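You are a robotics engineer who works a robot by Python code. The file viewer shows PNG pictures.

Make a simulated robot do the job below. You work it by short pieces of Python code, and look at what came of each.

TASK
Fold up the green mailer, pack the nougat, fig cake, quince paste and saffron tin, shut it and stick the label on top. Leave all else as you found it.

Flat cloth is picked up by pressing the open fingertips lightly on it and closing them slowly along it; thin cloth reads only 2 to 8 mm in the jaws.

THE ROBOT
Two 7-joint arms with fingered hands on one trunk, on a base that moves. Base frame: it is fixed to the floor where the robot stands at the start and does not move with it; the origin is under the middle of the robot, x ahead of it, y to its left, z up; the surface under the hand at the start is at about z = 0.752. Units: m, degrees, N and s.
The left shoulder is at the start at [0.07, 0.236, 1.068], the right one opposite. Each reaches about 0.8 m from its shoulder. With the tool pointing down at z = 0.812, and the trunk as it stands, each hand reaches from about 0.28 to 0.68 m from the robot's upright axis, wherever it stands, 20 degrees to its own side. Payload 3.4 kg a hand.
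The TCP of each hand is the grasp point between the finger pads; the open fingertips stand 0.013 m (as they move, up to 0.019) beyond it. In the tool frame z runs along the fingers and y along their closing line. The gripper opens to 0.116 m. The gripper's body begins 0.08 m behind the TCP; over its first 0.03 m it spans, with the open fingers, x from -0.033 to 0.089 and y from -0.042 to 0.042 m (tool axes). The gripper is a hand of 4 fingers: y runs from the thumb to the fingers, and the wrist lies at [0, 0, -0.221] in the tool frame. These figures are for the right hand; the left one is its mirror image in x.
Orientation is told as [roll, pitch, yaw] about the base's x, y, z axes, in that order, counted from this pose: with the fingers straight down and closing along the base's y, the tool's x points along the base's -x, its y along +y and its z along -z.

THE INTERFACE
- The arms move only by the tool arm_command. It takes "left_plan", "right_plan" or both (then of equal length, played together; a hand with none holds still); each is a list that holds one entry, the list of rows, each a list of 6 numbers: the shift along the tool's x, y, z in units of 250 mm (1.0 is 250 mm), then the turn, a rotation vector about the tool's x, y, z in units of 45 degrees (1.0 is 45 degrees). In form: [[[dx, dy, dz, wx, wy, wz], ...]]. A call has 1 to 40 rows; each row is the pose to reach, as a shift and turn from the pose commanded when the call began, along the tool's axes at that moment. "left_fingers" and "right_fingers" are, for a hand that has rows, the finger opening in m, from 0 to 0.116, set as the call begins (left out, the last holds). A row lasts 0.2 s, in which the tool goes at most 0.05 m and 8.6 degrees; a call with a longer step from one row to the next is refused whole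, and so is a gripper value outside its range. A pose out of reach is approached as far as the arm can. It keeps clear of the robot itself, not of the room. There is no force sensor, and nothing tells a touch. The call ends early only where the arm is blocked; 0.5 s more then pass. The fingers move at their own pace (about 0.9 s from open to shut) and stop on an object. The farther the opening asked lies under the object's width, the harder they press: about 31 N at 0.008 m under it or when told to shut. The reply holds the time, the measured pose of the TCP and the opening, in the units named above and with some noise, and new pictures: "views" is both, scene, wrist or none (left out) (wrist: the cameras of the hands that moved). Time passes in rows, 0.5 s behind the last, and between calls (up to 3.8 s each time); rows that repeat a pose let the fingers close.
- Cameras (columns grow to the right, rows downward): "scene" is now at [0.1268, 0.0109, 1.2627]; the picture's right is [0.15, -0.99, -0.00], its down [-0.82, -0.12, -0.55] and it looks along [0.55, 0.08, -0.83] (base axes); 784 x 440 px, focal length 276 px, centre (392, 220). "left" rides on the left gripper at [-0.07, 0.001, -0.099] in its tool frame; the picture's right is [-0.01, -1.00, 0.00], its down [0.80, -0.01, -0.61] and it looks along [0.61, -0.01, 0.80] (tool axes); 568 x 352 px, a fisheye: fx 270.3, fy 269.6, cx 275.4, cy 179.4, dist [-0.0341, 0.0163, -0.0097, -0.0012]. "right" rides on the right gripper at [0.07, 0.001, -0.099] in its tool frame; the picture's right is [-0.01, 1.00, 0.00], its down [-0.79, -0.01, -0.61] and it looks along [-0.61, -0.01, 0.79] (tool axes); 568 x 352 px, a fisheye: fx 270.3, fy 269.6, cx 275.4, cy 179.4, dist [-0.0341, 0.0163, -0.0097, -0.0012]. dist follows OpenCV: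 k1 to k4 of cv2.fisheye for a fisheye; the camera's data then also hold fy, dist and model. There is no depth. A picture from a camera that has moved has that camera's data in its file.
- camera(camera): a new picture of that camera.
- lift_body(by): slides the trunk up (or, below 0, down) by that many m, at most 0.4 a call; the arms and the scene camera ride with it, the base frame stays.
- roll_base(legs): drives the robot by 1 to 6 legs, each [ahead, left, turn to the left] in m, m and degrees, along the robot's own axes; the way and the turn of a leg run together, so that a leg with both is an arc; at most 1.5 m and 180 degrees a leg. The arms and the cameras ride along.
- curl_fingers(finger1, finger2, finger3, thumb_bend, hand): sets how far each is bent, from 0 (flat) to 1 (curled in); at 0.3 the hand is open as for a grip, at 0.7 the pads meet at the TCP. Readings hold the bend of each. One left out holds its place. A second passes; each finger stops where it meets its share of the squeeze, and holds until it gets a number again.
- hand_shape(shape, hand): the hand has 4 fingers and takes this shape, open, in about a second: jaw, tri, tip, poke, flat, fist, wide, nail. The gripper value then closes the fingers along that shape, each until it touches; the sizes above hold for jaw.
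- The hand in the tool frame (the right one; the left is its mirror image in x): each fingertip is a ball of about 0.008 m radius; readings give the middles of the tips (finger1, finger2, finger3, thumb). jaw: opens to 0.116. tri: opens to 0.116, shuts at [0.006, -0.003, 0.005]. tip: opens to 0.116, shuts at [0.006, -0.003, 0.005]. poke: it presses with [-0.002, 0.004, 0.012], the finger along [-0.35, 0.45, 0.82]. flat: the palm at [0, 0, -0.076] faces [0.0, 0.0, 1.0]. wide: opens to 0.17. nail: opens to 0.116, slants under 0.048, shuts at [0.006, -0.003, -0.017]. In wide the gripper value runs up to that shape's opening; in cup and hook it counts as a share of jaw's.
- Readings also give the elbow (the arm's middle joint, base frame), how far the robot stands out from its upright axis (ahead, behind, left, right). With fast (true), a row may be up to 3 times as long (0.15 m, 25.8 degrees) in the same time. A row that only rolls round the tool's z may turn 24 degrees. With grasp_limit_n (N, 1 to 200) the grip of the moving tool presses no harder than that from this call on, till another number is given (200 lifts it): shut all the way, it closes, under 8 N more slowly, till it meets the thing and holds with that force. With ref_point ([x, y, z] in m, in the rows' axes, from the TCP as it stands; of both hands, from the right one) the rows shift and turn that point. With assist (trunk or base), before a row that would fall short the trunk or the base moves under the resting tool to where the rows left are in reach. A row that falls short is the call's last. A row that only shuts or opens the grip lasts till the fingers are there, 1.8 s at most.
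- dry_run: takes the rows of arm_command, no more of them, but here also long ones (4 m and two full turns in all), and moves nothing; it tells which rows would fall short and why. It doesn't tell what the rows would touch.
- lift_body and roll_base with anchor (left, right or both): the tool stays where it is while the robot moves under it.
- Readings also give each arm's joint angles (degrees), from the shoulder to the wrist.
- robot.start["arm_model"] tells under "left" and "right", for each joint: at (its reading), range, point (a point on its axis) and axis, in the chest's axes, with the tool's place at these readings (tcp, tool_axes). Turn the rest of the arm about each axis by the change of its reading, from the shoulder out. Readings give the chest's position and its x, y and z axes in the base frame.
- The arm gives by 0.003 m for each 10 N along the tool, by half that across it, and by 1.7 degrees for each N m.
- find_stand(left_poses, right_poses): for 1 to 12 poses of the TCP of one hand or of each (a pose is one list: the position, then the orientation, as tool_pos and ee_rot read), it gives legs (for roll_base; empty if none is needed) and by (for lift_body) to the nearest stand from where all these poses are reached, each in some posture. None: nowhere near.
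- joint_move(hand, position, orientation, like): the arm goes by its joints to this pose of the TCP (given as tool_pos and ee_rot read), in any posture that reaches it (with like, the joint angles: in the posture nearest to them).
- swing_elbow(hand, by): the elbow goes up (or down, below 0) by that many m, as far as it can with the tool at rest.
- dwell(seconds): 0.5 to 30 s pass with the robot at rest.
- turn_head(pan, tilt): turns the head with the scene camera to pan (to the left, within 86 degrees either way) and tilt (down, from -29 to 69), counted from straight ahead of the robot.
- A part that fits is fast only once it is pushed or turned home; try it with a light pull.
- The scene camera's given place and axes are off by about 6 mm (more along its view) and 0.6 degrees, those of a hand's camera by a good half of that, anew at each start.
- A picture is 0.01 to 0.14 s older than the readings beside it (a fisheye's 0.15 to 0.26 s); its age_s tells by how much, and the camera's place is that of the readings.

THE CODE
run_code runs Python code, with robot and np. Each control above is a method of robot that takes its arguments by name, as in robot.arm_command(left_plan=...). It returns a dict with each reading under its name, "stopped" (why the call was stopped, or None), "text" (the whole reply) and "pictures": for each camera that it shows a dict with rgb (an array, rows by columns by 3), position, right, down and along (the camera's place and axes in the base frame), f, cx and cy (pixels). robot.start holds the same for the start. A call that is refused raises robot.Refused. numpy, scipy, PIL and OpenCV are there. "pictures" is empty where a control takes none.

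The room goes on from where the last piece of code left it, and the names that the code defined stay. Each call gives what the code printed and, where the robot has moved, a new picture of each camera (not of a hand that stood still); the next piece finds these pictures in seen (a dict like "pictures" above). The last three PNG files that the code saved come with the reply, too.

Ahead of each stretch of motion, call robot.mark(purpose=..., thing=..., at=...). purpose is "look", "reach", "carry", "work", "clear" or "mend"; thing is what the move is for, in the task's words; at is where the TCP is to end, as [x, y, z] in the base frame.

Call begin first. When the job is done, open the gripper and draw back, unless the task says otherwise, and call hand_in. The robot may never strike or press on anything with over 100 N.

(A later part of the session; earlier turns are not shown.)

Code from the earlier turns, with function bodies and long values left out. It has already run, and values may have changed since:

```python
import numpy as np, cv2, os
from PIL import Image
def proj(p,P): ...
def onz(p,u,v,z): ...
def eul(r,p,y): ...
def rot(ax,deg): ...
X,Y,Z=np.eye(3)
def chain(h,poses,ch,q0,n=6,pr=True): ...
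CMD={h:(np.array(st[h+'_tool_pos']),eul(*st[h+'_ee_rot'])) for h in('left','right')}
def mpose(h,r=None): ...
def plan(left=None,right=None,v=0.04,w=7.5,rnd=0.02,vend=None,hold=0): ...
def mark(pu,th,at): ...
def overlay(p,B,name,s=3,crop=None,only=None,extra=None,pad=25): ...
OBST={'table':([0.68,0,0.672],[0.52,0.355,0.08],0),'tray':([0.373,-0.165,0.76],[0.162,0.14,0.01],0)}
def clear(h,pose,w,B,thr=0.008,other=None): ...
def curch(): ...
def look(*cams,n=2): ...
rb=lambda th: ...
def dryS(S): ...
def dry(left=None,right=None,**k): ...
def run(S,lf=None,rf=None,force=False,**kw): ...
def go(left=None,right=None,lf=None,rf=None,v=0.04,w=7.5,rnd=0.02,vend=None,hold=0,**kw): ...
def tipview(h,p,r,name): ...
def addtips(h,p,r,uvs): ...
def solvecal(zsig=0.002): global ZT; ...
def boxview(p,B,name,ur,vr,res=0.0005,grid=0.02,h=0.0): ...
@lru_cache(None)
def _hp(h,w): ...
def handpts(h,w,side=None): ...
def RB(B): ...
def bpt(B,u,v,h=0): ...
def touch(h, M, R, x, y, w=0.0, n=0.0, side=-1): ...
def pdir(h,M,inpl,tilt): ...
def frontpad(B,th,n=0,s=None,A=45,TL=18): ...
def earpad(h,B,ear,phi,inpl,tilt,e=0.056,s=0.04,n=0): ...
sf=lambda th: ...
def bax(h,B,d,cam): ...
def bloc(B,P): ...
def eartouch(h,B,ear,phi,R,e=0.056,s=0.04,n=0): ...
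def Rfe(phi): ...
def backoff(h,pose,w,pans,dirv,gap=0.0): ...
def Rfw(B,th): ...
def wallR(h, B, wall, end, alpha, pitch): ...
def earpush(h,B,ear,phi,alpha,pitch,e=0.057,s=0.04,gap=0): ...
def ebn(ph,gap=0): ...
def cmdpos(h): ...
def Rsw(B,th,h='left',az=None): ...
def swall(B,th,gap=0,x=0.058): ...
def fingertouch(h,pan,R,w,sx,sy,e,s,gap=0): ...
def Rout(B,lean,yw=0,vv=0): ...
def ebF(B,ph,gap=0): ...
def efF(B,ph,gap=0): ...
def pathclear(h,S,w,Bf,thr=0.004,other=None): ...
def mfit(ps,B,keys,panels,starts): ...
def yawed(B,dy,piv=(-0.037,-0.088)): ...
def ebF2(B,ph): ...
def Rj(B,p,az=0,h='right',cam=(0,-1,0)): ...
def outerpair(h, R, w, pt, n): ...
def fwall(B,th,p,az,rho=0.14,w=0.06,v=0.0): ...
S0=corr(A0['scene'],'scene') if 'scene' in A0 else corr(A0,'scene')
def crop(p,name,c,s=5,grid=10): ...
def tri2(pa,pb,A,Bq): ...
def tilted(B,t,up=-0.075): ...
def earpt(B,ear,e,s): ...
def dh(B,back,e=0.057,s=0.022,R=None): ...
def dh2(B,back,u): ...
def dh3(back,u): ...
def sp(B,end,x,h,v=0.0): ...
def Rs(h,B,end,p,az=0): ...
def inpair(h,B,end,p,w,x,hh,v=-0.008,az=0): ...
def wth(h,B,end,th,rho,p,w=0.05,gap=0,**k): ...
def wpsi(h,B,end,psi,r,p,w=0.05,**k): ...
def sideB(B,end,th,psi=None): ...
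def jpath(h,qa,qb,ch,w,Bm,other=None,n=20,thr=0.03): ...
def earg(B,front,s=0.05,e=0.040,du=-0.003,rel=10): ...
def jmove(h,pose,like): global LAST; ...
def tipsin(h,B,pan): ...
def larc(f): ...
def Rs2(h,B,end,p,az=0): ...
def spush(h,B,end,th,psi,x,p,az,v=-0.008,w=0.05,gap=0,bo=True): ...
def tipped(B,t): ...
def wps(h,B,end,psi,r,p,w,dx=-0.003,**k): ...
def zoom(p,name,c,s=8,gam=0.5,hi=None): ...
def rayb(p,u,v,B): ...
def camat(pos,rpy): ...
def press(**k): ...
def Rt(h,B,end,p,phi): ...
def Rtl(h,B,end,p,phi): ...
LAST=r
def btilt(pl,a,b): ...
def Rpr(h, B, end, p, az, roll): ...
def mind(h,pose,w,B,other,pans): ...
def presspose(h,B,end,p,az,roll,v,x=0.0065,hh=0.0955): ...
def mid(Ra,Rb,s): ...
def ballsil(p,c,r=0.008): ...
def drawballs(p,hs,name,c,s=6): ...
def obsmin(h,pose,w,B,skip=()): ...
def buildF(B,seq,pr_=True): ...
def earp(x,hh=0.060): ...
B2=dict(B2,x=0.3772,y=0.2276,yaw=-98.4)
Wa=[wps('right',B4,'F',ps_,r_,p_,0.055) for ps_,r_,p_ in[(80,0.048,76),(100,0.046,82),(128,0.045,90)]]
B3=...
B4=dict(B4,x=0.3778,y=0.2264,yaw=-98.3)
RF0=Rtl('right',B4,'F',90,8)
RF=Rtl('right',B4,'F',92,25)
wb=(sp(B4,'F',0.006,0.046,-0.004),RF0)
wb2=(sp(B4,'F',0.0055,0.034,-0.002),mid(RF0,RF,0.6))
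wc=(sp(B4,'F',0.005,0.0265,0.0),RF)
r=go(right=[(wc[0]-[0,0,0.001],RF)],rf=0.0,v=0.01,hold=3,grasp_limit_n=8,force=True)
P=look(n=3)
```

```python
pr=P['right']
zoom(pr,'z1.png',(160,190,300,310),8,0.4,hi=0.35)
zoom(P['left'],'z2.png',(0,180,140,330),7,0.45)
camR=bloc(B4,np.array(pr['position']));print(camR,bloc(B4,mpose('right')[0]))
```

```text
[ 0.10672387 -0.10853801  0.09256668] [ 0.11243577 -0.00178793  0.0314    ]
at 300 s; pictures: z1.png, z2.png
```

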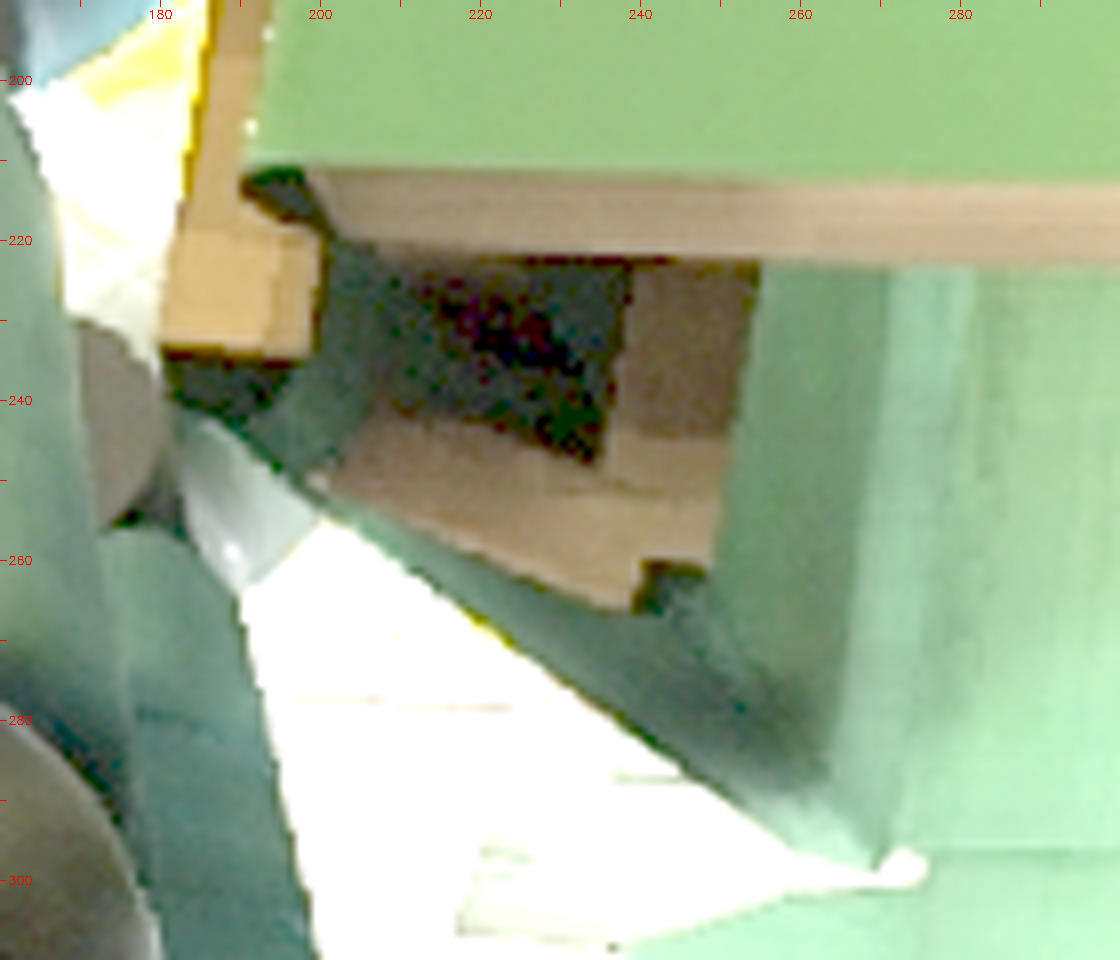

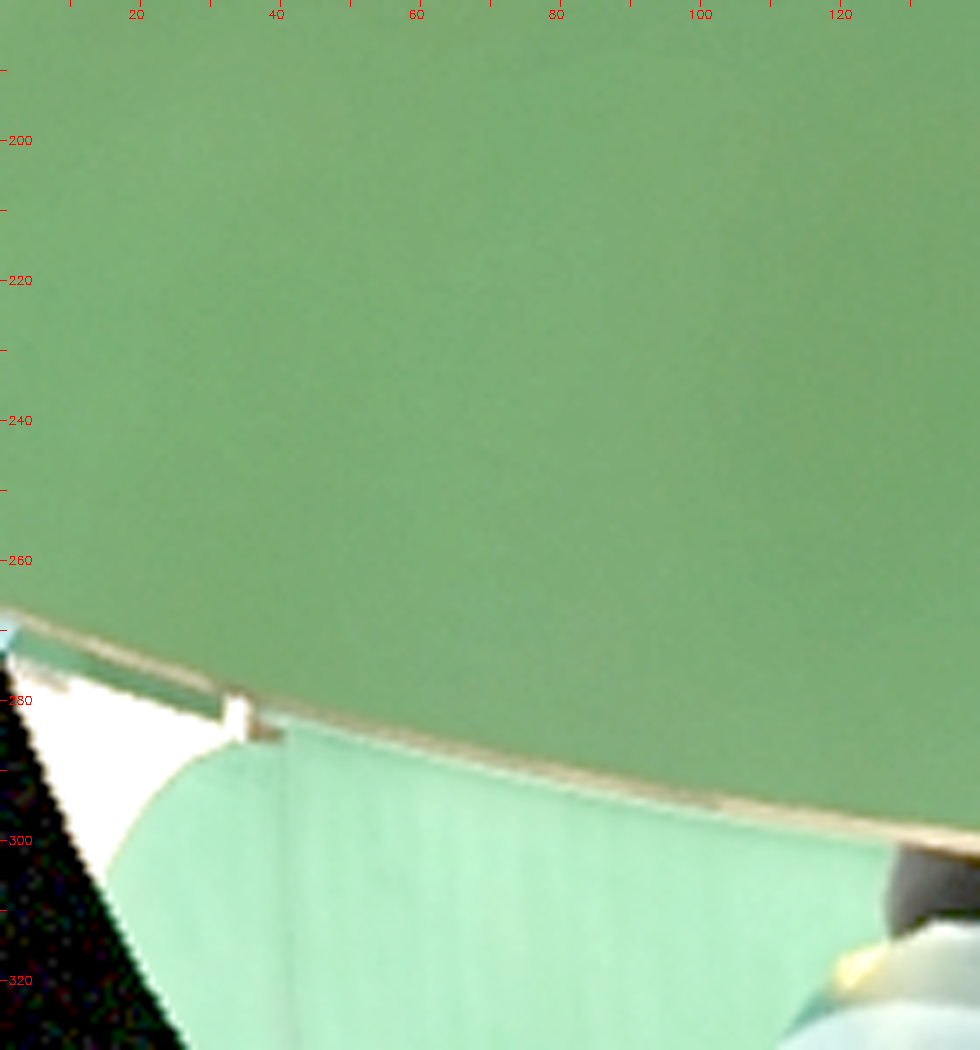

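```python
pR_,RF=CMD['right']
r=go(right=[(pR_+[0,0,0.001],RF)],rf=0.0,v=0.01,hold=2,grasp_limit_n=25,force=True)
print(r['right_fingertips'])
P=look('right',n=3);pr=P['right']
zoom(pr,'z1.png',(160,190,300,310),8,0.4,hi=0.35)
```

```text
right at [0.36   0.1132 0.7826] [-2.4, -25.3, -7.3] err mm [-1.5 -1.4  2.6] deg 0.4 w 0.0191 q [64.0, 42.1, -79.5, 120.0, -135.7, 92.3, 172.5]
[[0.0187, 0.0093, -0.0008], [-0.0191, 0.0088, 0.0006], [-0.0191, -0.0096, 0.0011], [0.0184, -0.0099, 0.0002]]
at 301 s; pictures: scene, z1.png
```

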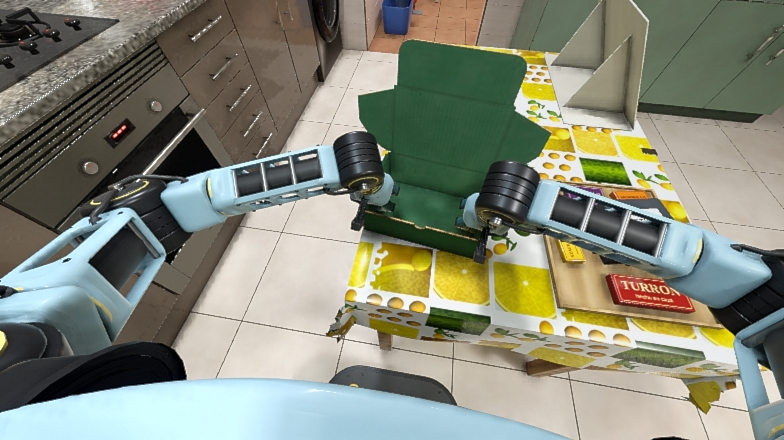

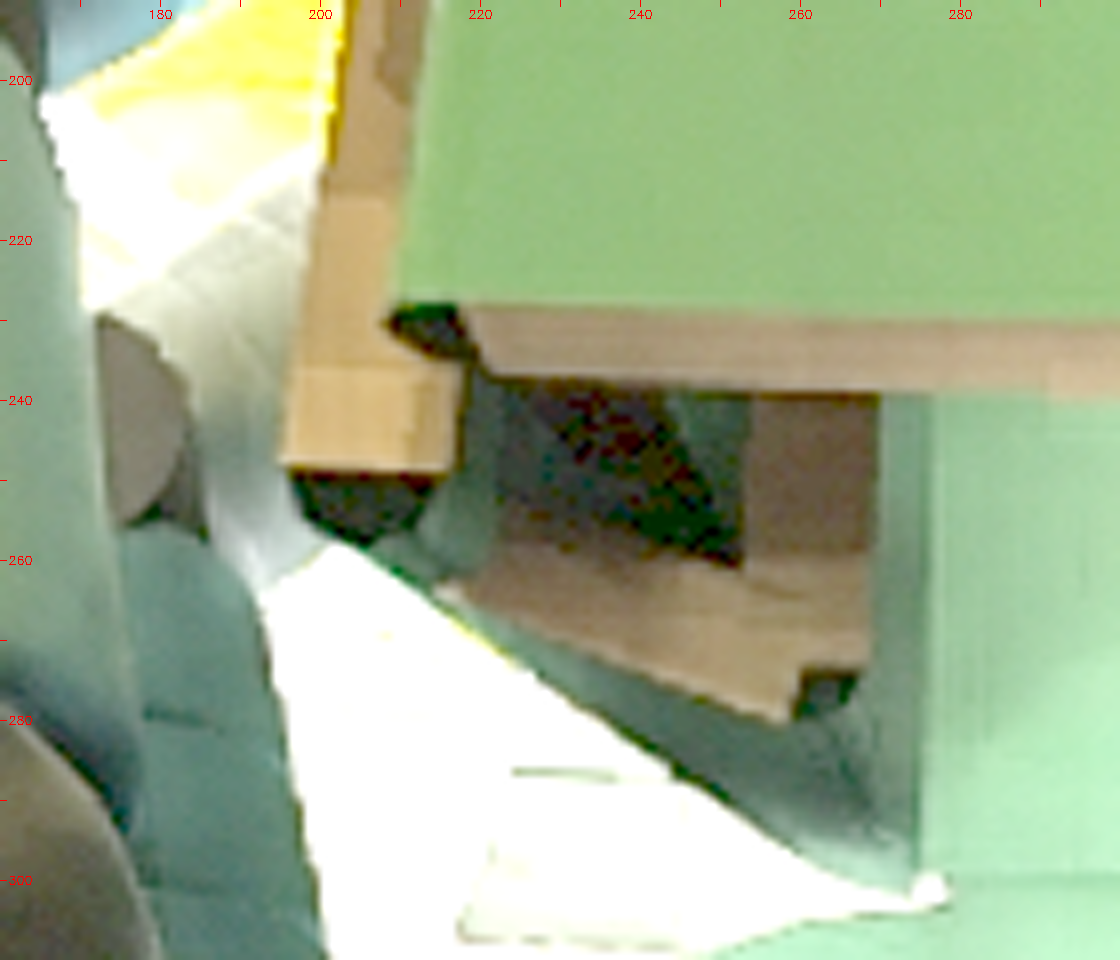

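```python
P=look(n=3)
B5=mfit([P['scene']],dict(B4,rF=70,iF=110),['x','y','yaw','front','back','lid'],['base','front','back','lid','tuck','dN','dF'],[{},{'yaw':-97.5}])
overlay(P['scene'],B5,'z1.png',4,crop=(340,25,590,280))
Rp_=('right',mpose('right'),0.008);print(bloc(B5,mpose('right')[0]),bloc(B5,mpose('left')[0]))
camR=bloc(B5,np.array(P['right']['position']))
da=rayb(P['right'],259,281,B5);db=rayb(P['right'],215,264,B5);da/=da[1];db/=db[1]
s=(-0.072-camR[1]);print('bridge',camR+s*da,camR+s*db,np.linalg.norm(s*(da-db)))
for v_ in(0.04,0.045,0.05):
  for p_,az in[(70,8),(65,10)]:
    q=presspose('left',B5,'F',p_,az,180,v_,x=0.006)
    print(v_,p_,{k:round(x*1e3) for k,x in mind('left',q,0,B5,Rp_,['lid','dF','tuck','back']).items()})
ppL=presspose('left',B5,'F',70,8,180,0.047,x=0.006)
pL0,RL0=CMD['left']
l1=(pL0+RB(B5)@[0,-0.012,0.045],RL0);l2=(pL0+RB(B5)@[0.004,-0.014,0.098],mid(RL0,ppL[1],0.12));l3=(bpt(B5,-0.02,0.0,0.135),mid(RL0,ppL[1],0.7));l4=(bpt(B5,0.075,0.035,0.128),ppL[1]);l5=(ppL[0]+[0,0,0.011],ppL[1])
S=plan(left=[l1,l2,l3,l4,l5],v=0.04,w=8,rnd=0.015,vend=(0.02,0.012))
for i,q in enumerate(S['left']):
    c=clear('left',q,0.035 if i<6 else 0,B5,0.009,Rp_)
    if c:print(i,c)
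print(dryS(S))
```

```text
558.3 {'x': 0.3781, 'y': 0.2299, 'yaw': -98.0, 'front': 85.0, 'back': 85.7, 'lid': -5.1}
[ 0.11808733 -0.00163668  0.0291    ] [-0.11296519 -0.00035169  0.0222    ]
bridge [ 0.11248858 -0.072       0.08686373] [ 0.11887337 -0.072       0.08480594] 0.00670820814952569
0.04 70 {'lid': 7, 'dF': 9, 'tuck': 32, 'back': 28, 'hand': -1}
0.04 65 {'lid': 1, 'dF': 3, 'tuck': 27, 'back': 22, 'hand': 5}
0.045 70 {'lid': 2, 'dF': 4, 'tuck': 27, 'back': 23, 'hand': 3}
0.045 65 {'lid': -4, 'dF': -2, 'tuck': 22, 'back': 18, 'hand': 10}
0.05 70 {'lid': -2, 'dF': 0, 'tuck': 22, 'back': 20, 'hand': 7}
0.05 65 {'lid': -9, 'dF': -7, 'tuck': 17, 'back': 14, 'hand': 14}
0 ['front:cam 8', 'rN:palm 9']
1 ['oN:tip 8']
14 ['lid:prox 8']
15 ['lid:prox 5', 'dF:prox 7']
16 ['lid:prox 2', 'dF:prox 4', 'rF:tip 8']
(True, '17 rows: every row is in reach')
at 301 s; pictures: scene, z1.png
```

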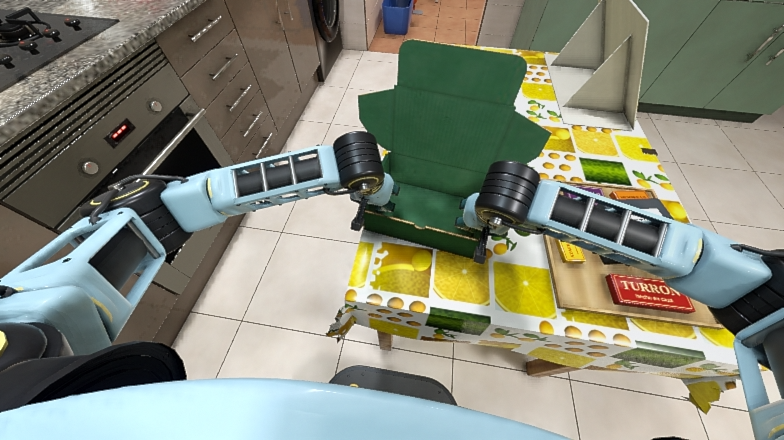

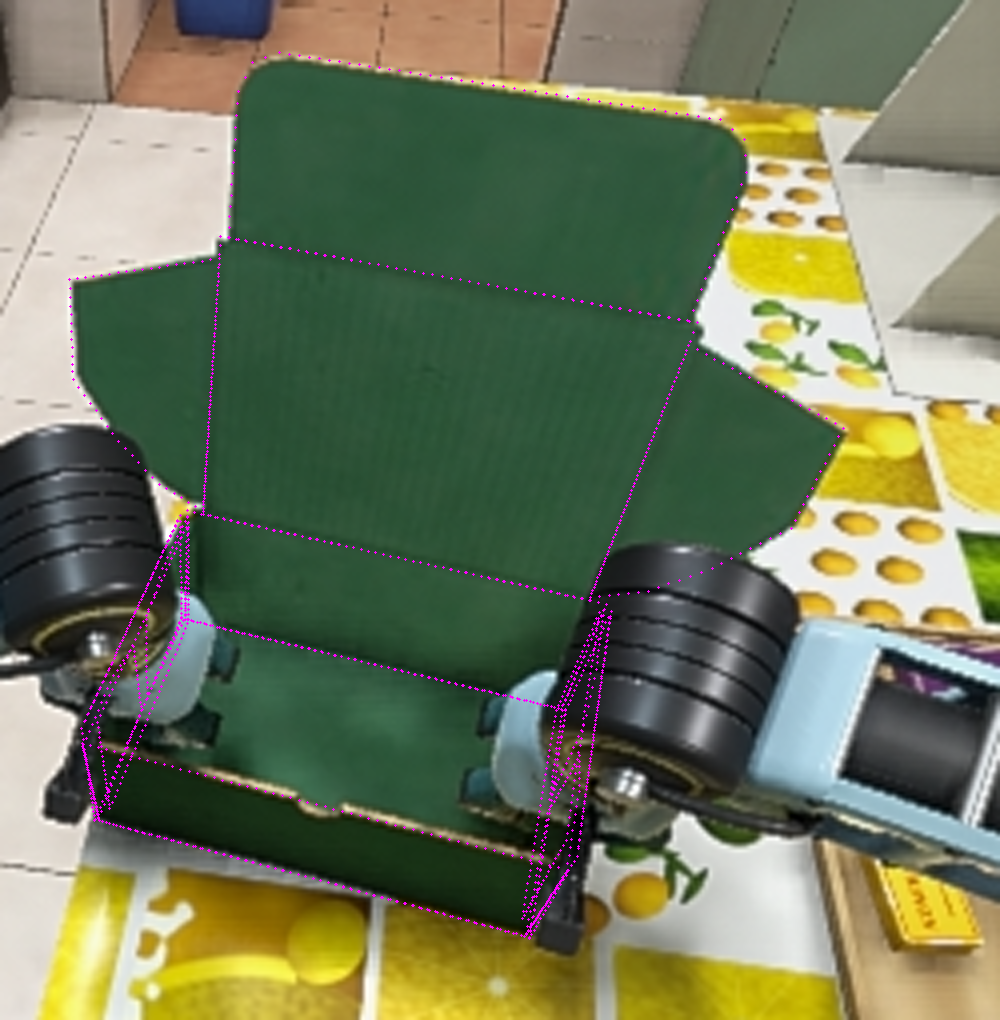

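```python
ppL=presspose('left',B5,'F',70,8,180,0.049,x=0.005)
l5=(ppL[0]+[0,0,0.011],ppL[1])
S=plan(left=[l1,l2,l3,l4,l5],v=0.04,w=8,rnd=0.015,vend=(0.02,0.012))
mark('reach','green mailer: top of the right side wall',ppL[0])
sq=[(pL0+[0,0,0.002],RL0)]+S['left']
run({'left':sq[:6]},lf=0.036,force=True,quiet=True)
Pm=look('left',n=3)
r=run({'left':sq[6:]},lf=0.0,force=True)
P=look(n=3)
zoom(Pm['left'],'z1.png',(120,40,400,260),4,0.5)
Image.fromarray(P['left']['rgb']).resize((1136,704),Image.BICUBIC).save('z2.png')
```

```text
left at [0.4074 0.0951 0.868 ] [-2.7, 19.6, 81.9] err mm [-1.   0.6 -1.3] deg 0.2 w 0.0 q [79.5, -9.6, -69.2, 52.8, -101.8, 84.1, 50.7]
at 306 s; pictures: scene, left, z1.png, z2.png
```

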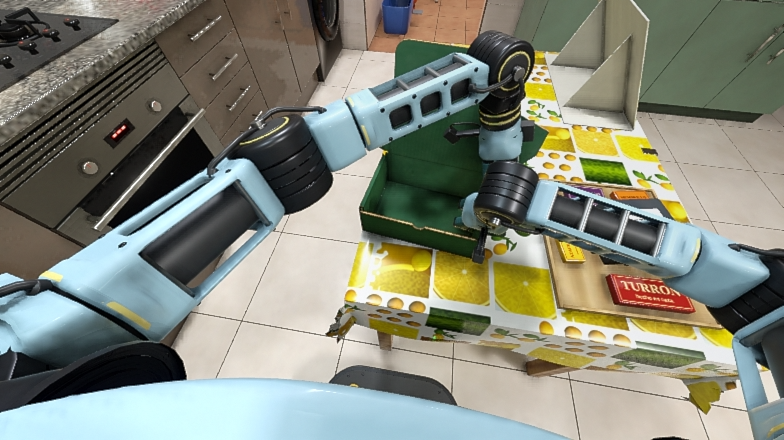

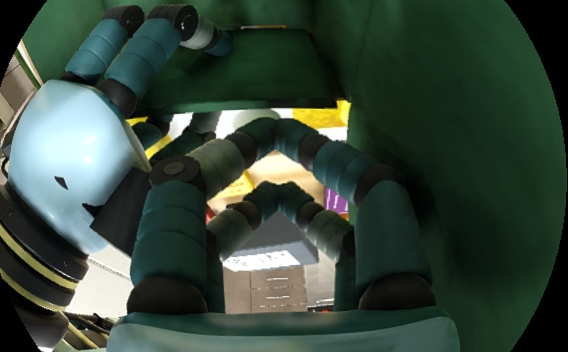

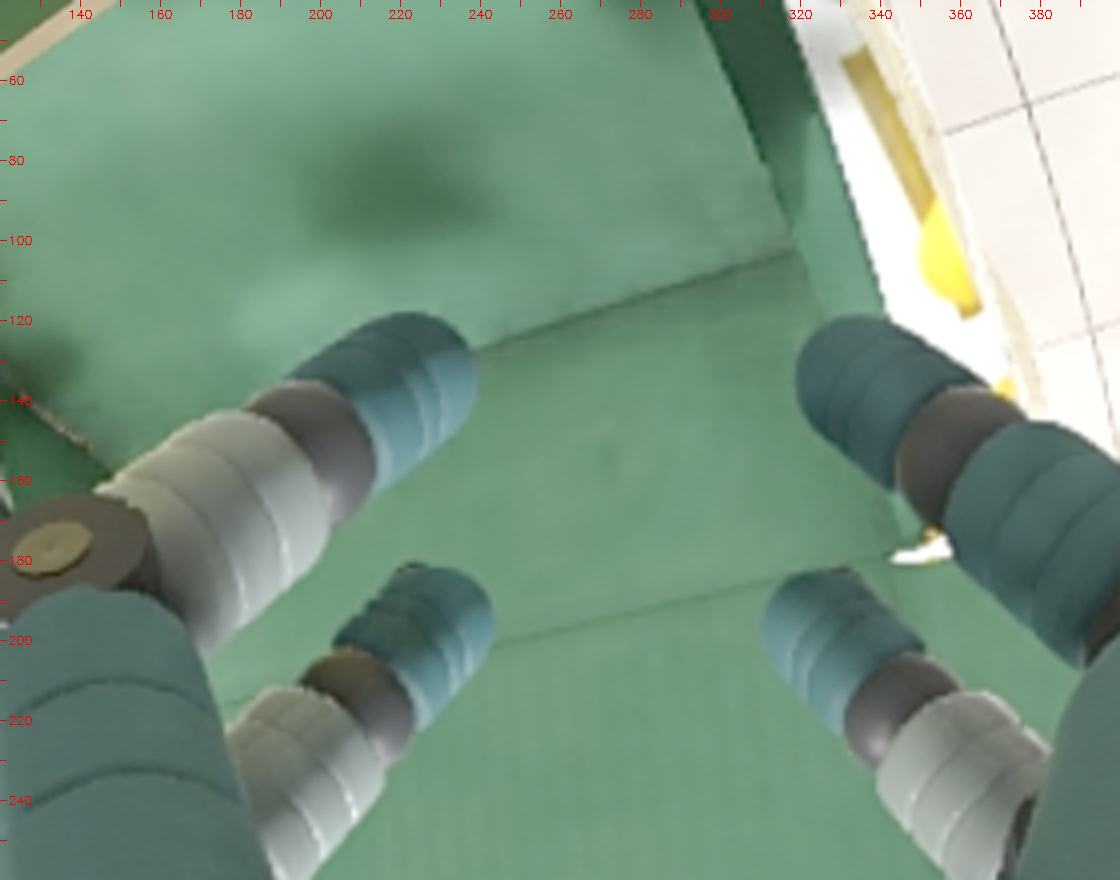

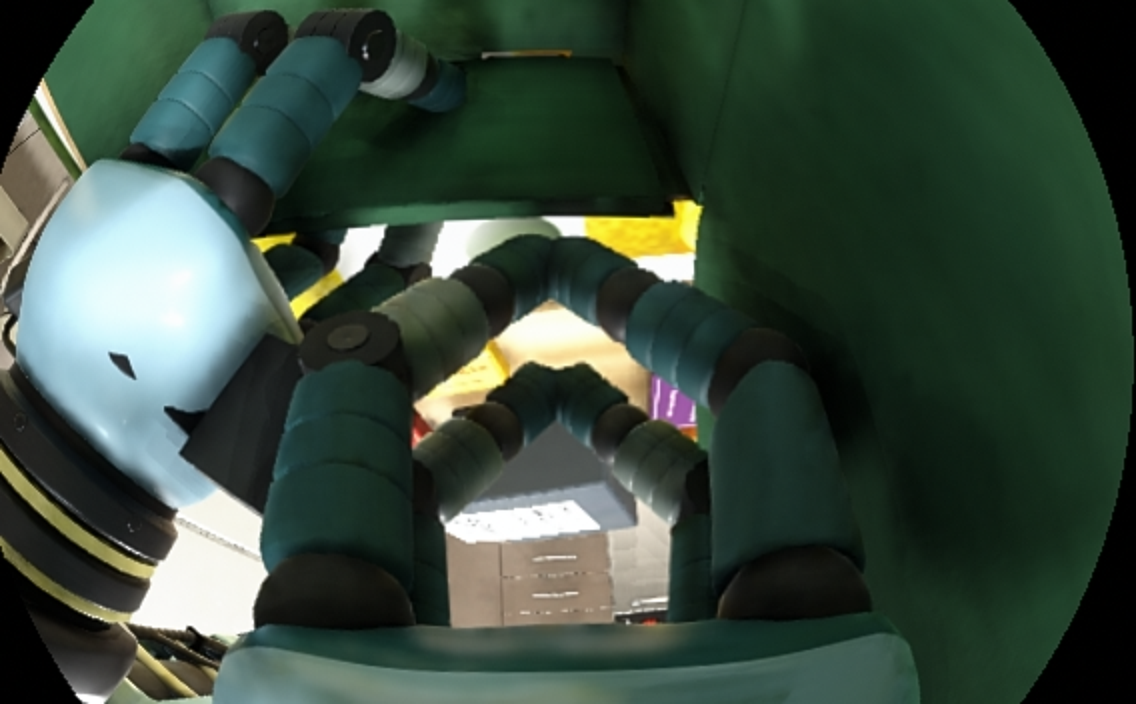

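```python
pl=P['left']
drawballs(pl,['left'],'z1.png',(200,10,360,160),7)
camL=bloc(B5,np.array(pl['position']));print(camL)
pL_,RL_=mpose('left');print([np.round(bloc(B5,pL_+RL_@np.array(t)),4) for t in LAST['left_fingertips']])
for uv,hh in[((275,100),0.0872),((275,108),0.0855),((265,26),0.001),((265,29),0.001),((336,101),0.0872)]:
    d=rayb(pl,*uv,B5);print(uv,np.round(camL+d*(hh-camL[2])/d[2],4))
```

```text
[0.02561568 0.04020926 0.18655021]
[array([0.1137, 0.0429, 0.103 ]), array([0.1486, 0.0444, 0.117 ]), array([0.1484, 0.0535, 0.1177]), array([0.1127, 0.0516, 0.1056])]
(275, 100) [0.1092 0.0466 0.0872]
(275, 108) [0.1159 0.0468 0.0855]
(265, 26) [0.1084 0.0431 0.001 ]
(265, 29) [0.111  0.0431 0.001 ]
(336, 101) [0.1093 0.0765 0.0872]
at 306 s; pictures: z1.png
```

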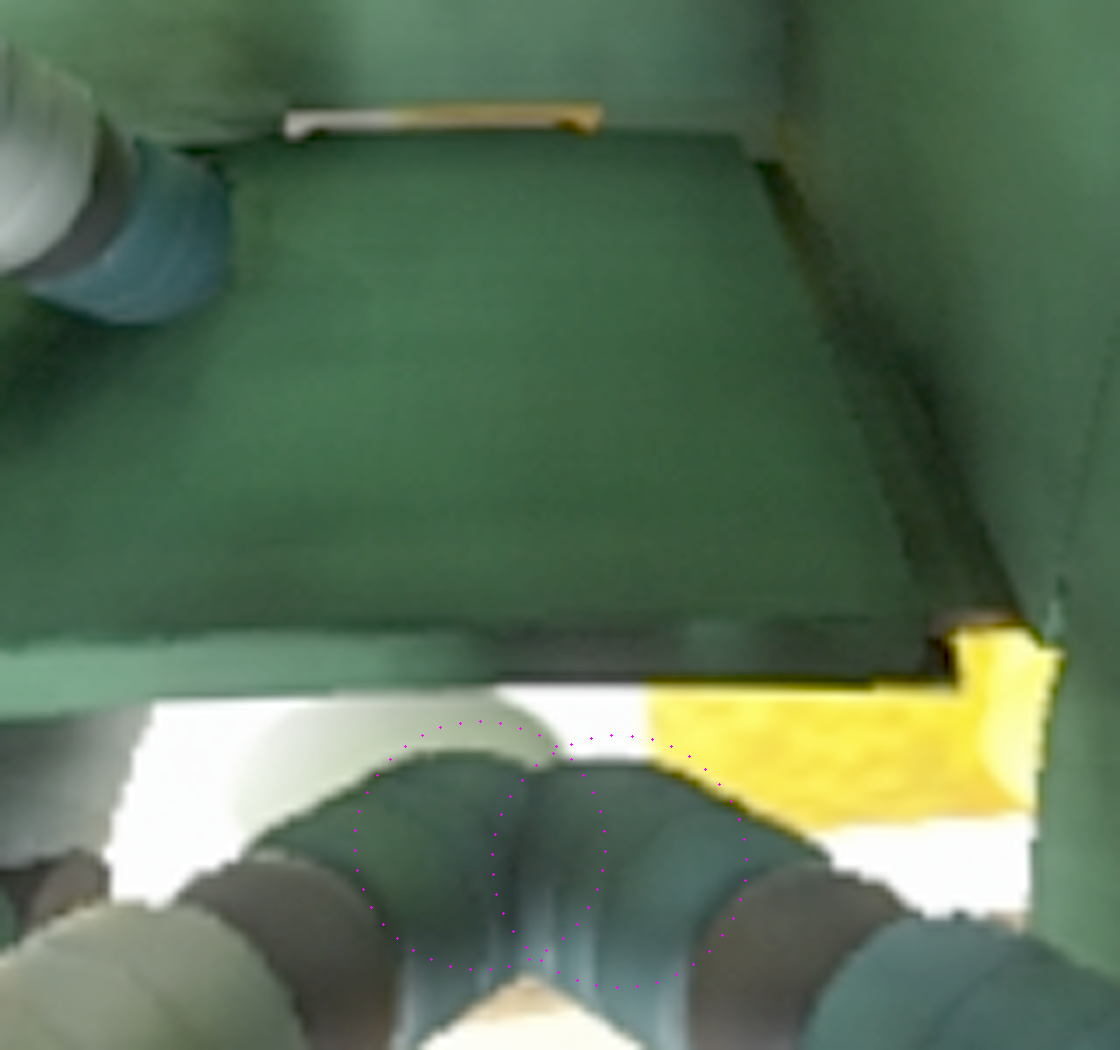

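```python
r=robot.arm_command(right_plan=[[[0]*6]*1],right_fingers=0.0,grasp_limit_n=7);LAST=r
print(r['right_fingertips'])
pc_,RpL=CMD['left']
c0=pc_+RB(B5)@[-0.0052,0.001,-0.006]
mark('work','green mailer: press the right inner wall\'s top down till its tabs click',c0-[0,0,0.005])
r=press(left=[(c0,RpL),(c0-[0,0,0.0215],RpL)],v=0.007,rnd=0.002,hold=1,force=True)
print(LAST['left_fingertips'],LAST['right_fingertips'],LAST['right_tool_pos'])
P=look(n=3)
zoom(P['right'],'z2.png',(160,200,300,320),8,0.4,hi=0.35)
zoom(P['left'],'z1.png',(200,10,360,160),7,0.5)
```

```text
[[0.0197, 0.0112, 0.0003], [-0.0191, 0.0114, 0.0022], [-0.019, -0.0104, 0.0024], [0.018, -0.0102, 0.0023]]
left at [0.4091 0.099  0.8547] [-3.0, 19.4, 81.7] err mm [-1.  -0.5 12.9] deg 0.5 w 0.0 q [78.2, -8.8, -70.1, 53.0, -102.3, 83.0, 49.9]
[[-0.0197, 0.0044, 0.0032], [0.019, 0.0036, 0.0039], [0.019, -0.0055, 0.0036], [-0.0176, -0.005, 0.0038]] [[0.0189, 0.0118, 0.0014], [-0.0188, 0.0117, 0.0026], [-0.0189, -0.0096, 0.0026], [0.0183, -0.0109, 0.0033]] [0.3598, 0.116, 0.7819]
at 309 s; pictures: scene, right, left, z2.png, z1.png
```

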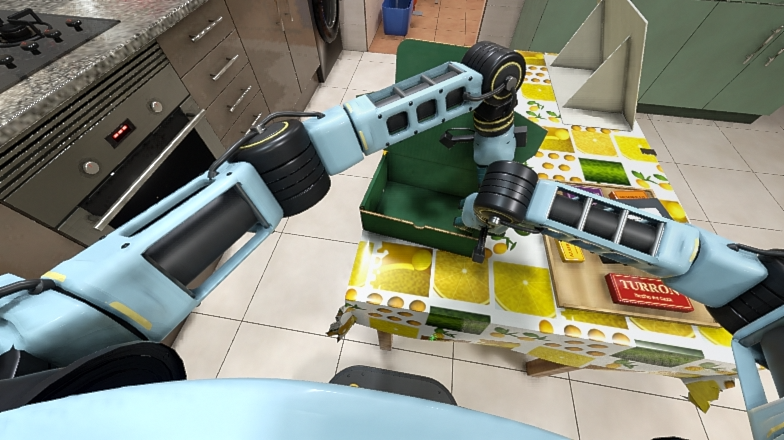

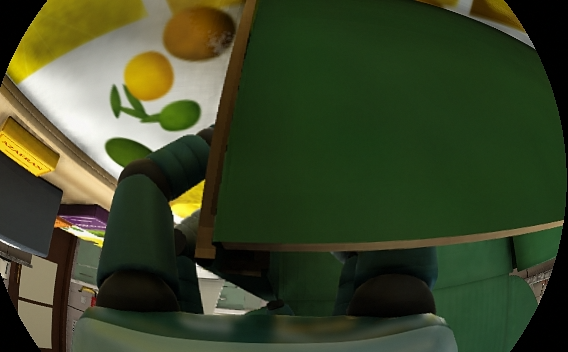

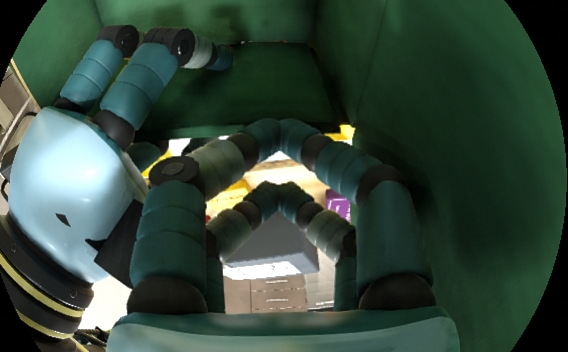

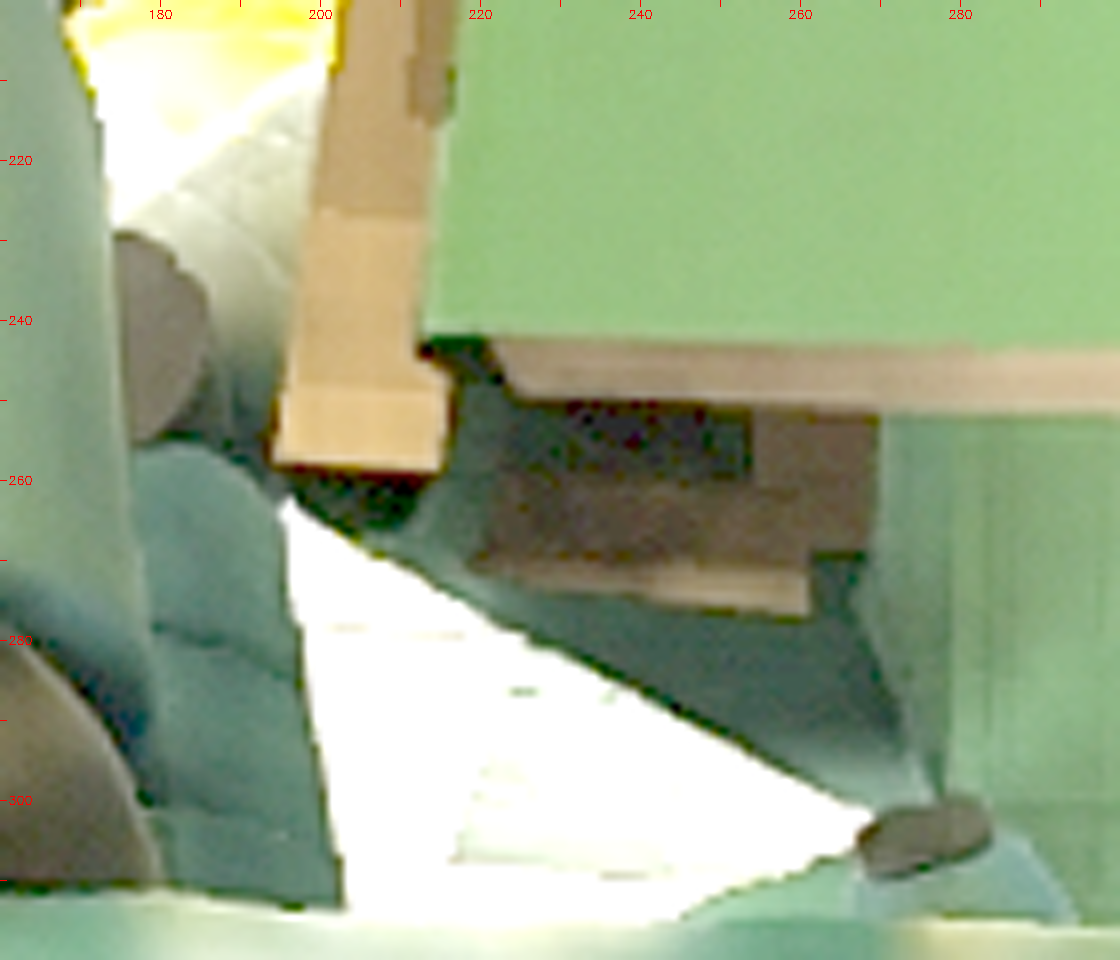

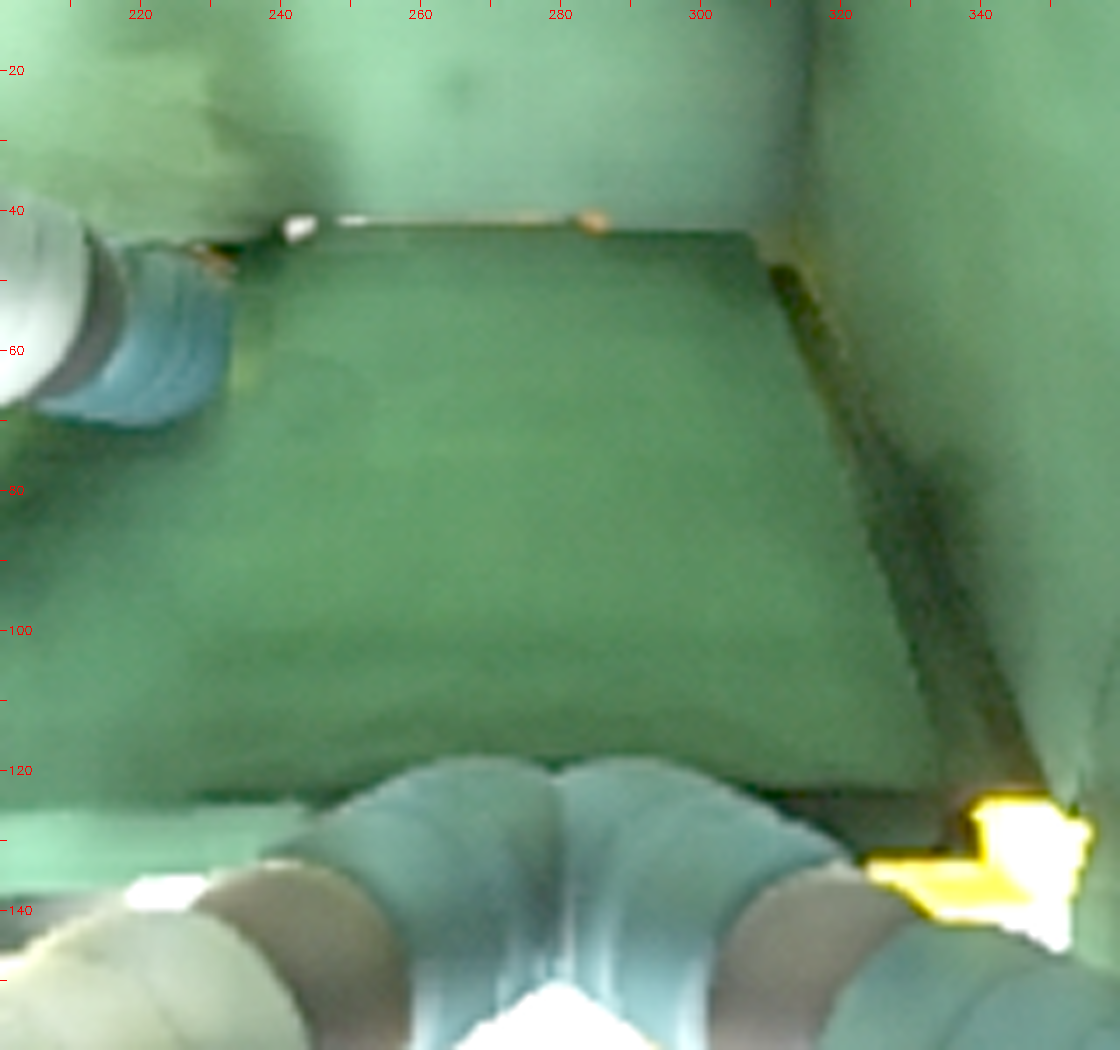

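```python
ps=look('scene',n=5)['scene']
print(S0['position'],ps['position'])
uv=proj(S0,np.array([[0.48,-0.13,0.78],[0.49,-0.24,0.78],[0.26,-0.195,0.77]]));print(uv)
zoom(S0,'z1.png',(int(uv[0,0])-45,int(uv[0,1])-30,int(uv[0,0])+95,int(uv[0,1])+110),8,0.8)
zoom(ps,'z2.png',(550,170,690,310),8,0.8)
```

```text
[0.12439965 0.00876967 1.26425111] [0.01210741 0.25295349 1.26544076]
[[478.95602517 217.71024106]
 [531.35998472 220.62938427]
 [518.94811097 331.45369787]]
at 309 s; pictures: z1.png, z2.png
```

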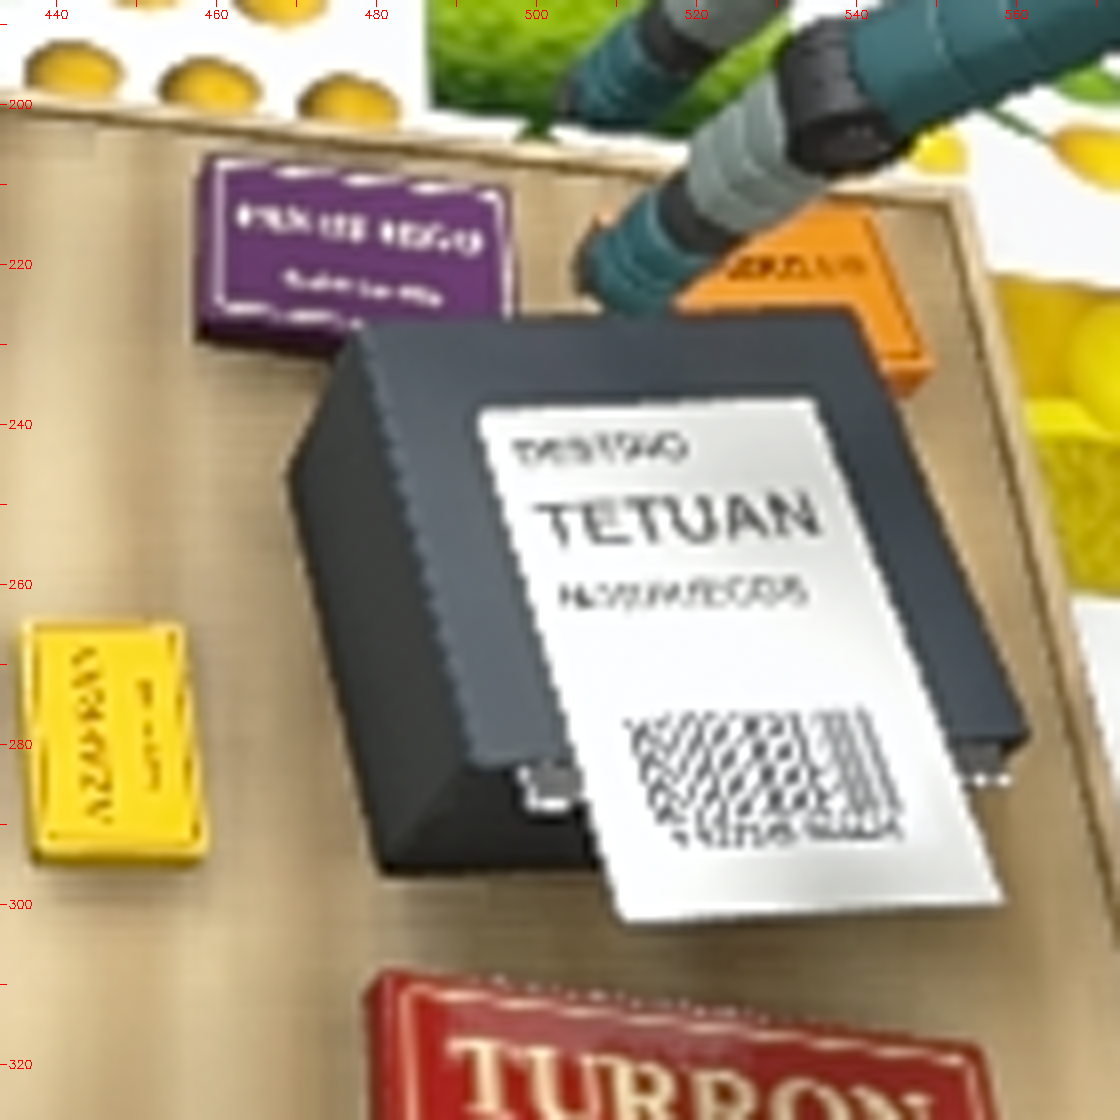

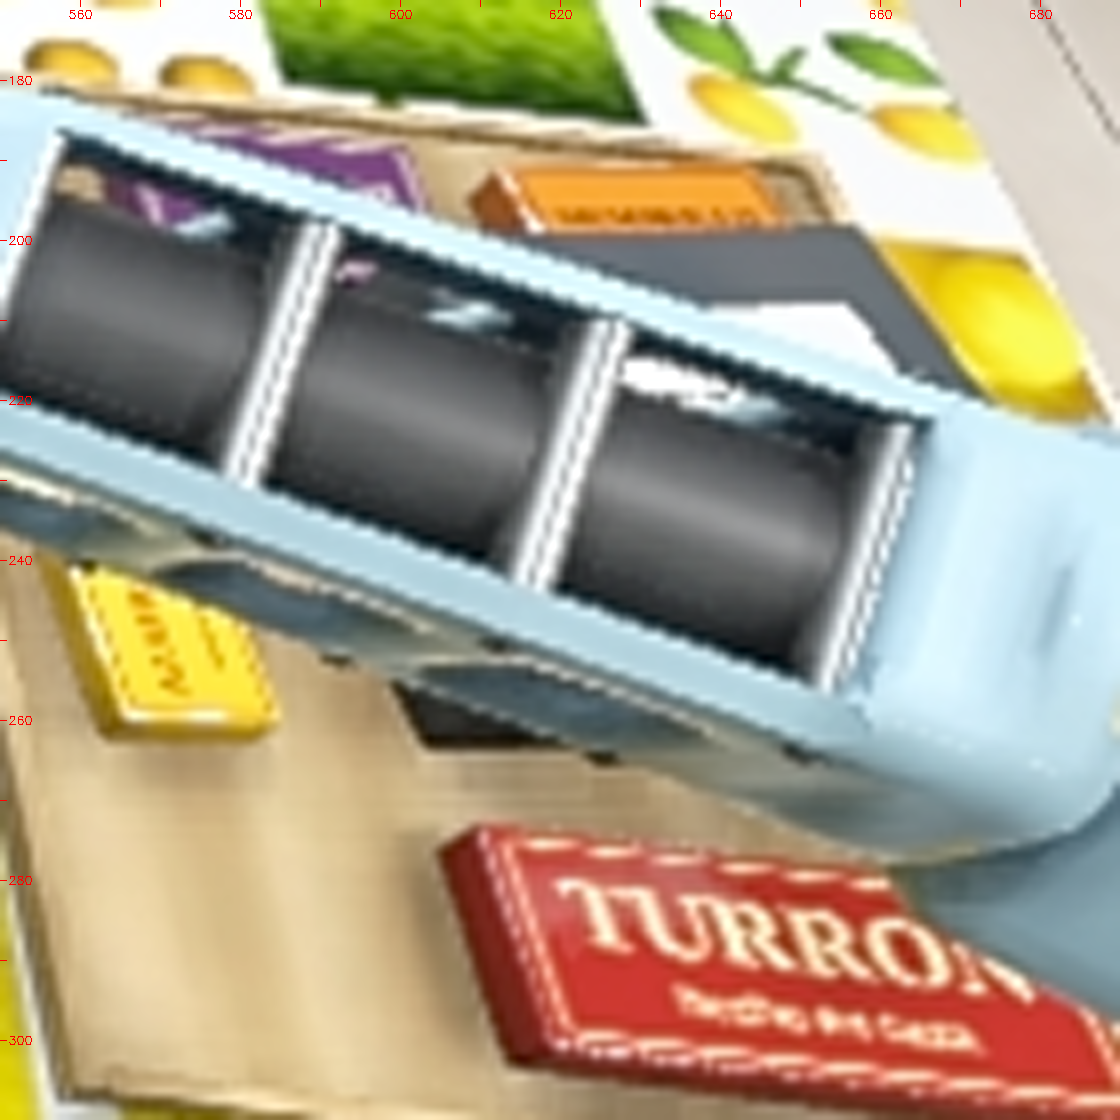

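```python
for nm_,z_,uvs in[('fig',0.778,[(459,206),(496.5,210),(459,227),(498,231)]),('qui',0.781,[(508,212.5),(541.5,212.5),(549.5,233.5)]),('disp',0.833,[(479,227.5),(539,225.5),(561.5,278.5),(492,283)]),('dispfoot',0.757,[(469,246),(480.5,296)]),('label',0.834,[(493,238),(534.5,236.5),(558.5,300),(511,302.5)])]:
    print(nm_,[np.round(onz(S0,u,v,z_),4).tolist() for u,v in uvs])
tri2(S0,ps,[(496.5,210),(541.5,212.5),(508,212.5),(539,225.5),(481,308.5),(534.5,236.5)],[(601,188),(643.5,190.5),(612,190.5),(657.5,198),(610,273),(655.5,207.5)])
```

```text
fig [[0.5062, -0.0878, 0.778], [0.5082, -0.169, 0.778], [0.451, -0.0887, 0.778], [0.4539, -0.169, 0.778]]
qui [[0.503, -0.1921, 0.781], [0.5145, -0.264, 0.781], [0.4624, -0.2724, 0.781]]
disp [[0.4188, -0.1144, 0.833], [0.441, -0.2255, 0.833], [0.339, -0.2476, 0.833], [0.3132, -0.133, 0.833]]
dispfoot [[0.4211, -0.1143, 0.757], [0.3172, -0.1353, 0.757]]
label [[0.3994, -0.1386, 0.834], [0.4144, -0.2135, 0.834], [0.3004, -0.2356, 0.834], [0.2848, -0.1607, 0.834]]
[ 0.5084 -0.1695  0.7769] [0.0005 0.0005]
[ 0.5172 -0.2664  0.7769] [0.0006 0.0006]
[ 0.5068 -0.1947  0.7751] [0.0007 0.0007]
[ 0.4378 -0.2232  0.8373] [0. 0.]
[ 0.2866 -0.1301  0.777 ] [0.0005 0.0005]
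[ 0.414  -0.2131  0.8347] [0. 0.]
at 309 s; pictures: none, as the robot has not moved
```

```python
OBST['disp']=([0.378,-0.180,0.796],[0.053,0.058,0.040],11.5)
OBST['label']=([0.35,-0.187,0.834],[0.059,0.039,0.002],11.3)
OBST['fig']=([0.480,-0.129,0.767],[0.0275,0.0405,0.010],2);OBST['qui']=([0.486,-0.2345,0.767],[0.026,0.036,0.010],8.5)
pmL=mpose('left')[0];RpL=CMD['left'][1]
Rpark=eul(0,0,90)
k1=(pmL+[0,0,0.012],RpL);k2=(pmL+RB(B5)@[-0.05,-0.015,0.035],RpL);k3=(np.array([0.36,0.30,0.915]),mid(RpL,Rpark,0.6));k4=(np.array([0.36,0.43,0.94]),Rpark)
SL=plan(left=[k1,k2,k3,k4],v=0.04,rnd=0.008)['left']
pR_,RF=CMD['right'];pm=mpose('right')[0]
tR=(np.array([pR_[0],pR_[1]-0.022,pm[2]+0.0005]),rot(Z,8.0)@RF)
SR=plan(right=[(np.array([pR_[0],pR_[1],pm[2]]),RF),tR],v=0.012,w=3,rnd=0.002)['right']
n0=5;SR=[(pR_,RF)]*n0+SR;N_=max(len(SL),len(SR));SL+=[SL[-1]]*(N_-len(SL));SR+=[SR[-1]]*(N_-len(SR))
print(N_,[ (i,clear('left',q,0,B5,0.006,Rp_)) for i,q in enumerate(SL) if i>1 and clear('left',q,0,B5,0.006,Rp_)])
mark('carry','green mailer: square it, away from the table\'s edge',tR[0])
r=run({'left':SL,'right':SR},force=True)
P=look(n=3)
B6=mfit([P['scene'],P['left']],dict(B5,x=0.3615,y=0.208,yaw=-90,rF=83,iF=97),['x','y','yaw','front','back','lid'],['base','front','back','lid','tuck','dN','dF'],[{},{'yaw':-92,'x':0.365}])
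overlay(P['scene'],B6,'z1.png',4,crop=(340,25,590,280))
zoom(P['right'],'z2.png',(160,200,300,320),8,0.4,hi=0.35)
```

```text
11 []
left at [0.362  0.4314 0.942 ] [0.2, 0.0, 89.8] err mm [2.  1.4 2. ] deg 0.3 w 0.0 q [93.0, 45.8, -77.5, 101.2, -85.0, 103.9, 55.7]
right at [0.3618 0.0931 0.7831] [-1.8, -25.0, 0.2] err mm [0.3 0.5 0.7] deg 0.5 w 0.0138 q [63.6, 49.5, -79.2, 122.9, -133.7, 85.3, 163.0]
766.7 {'x': 0.3637, 'y': 0.2142, 'yaw': -90.4, 'front': 85.2, 'back': 85.9, 'lid': -6.8}
at 312 s; pictures: scene, right, left, z1.png, z2.png
```

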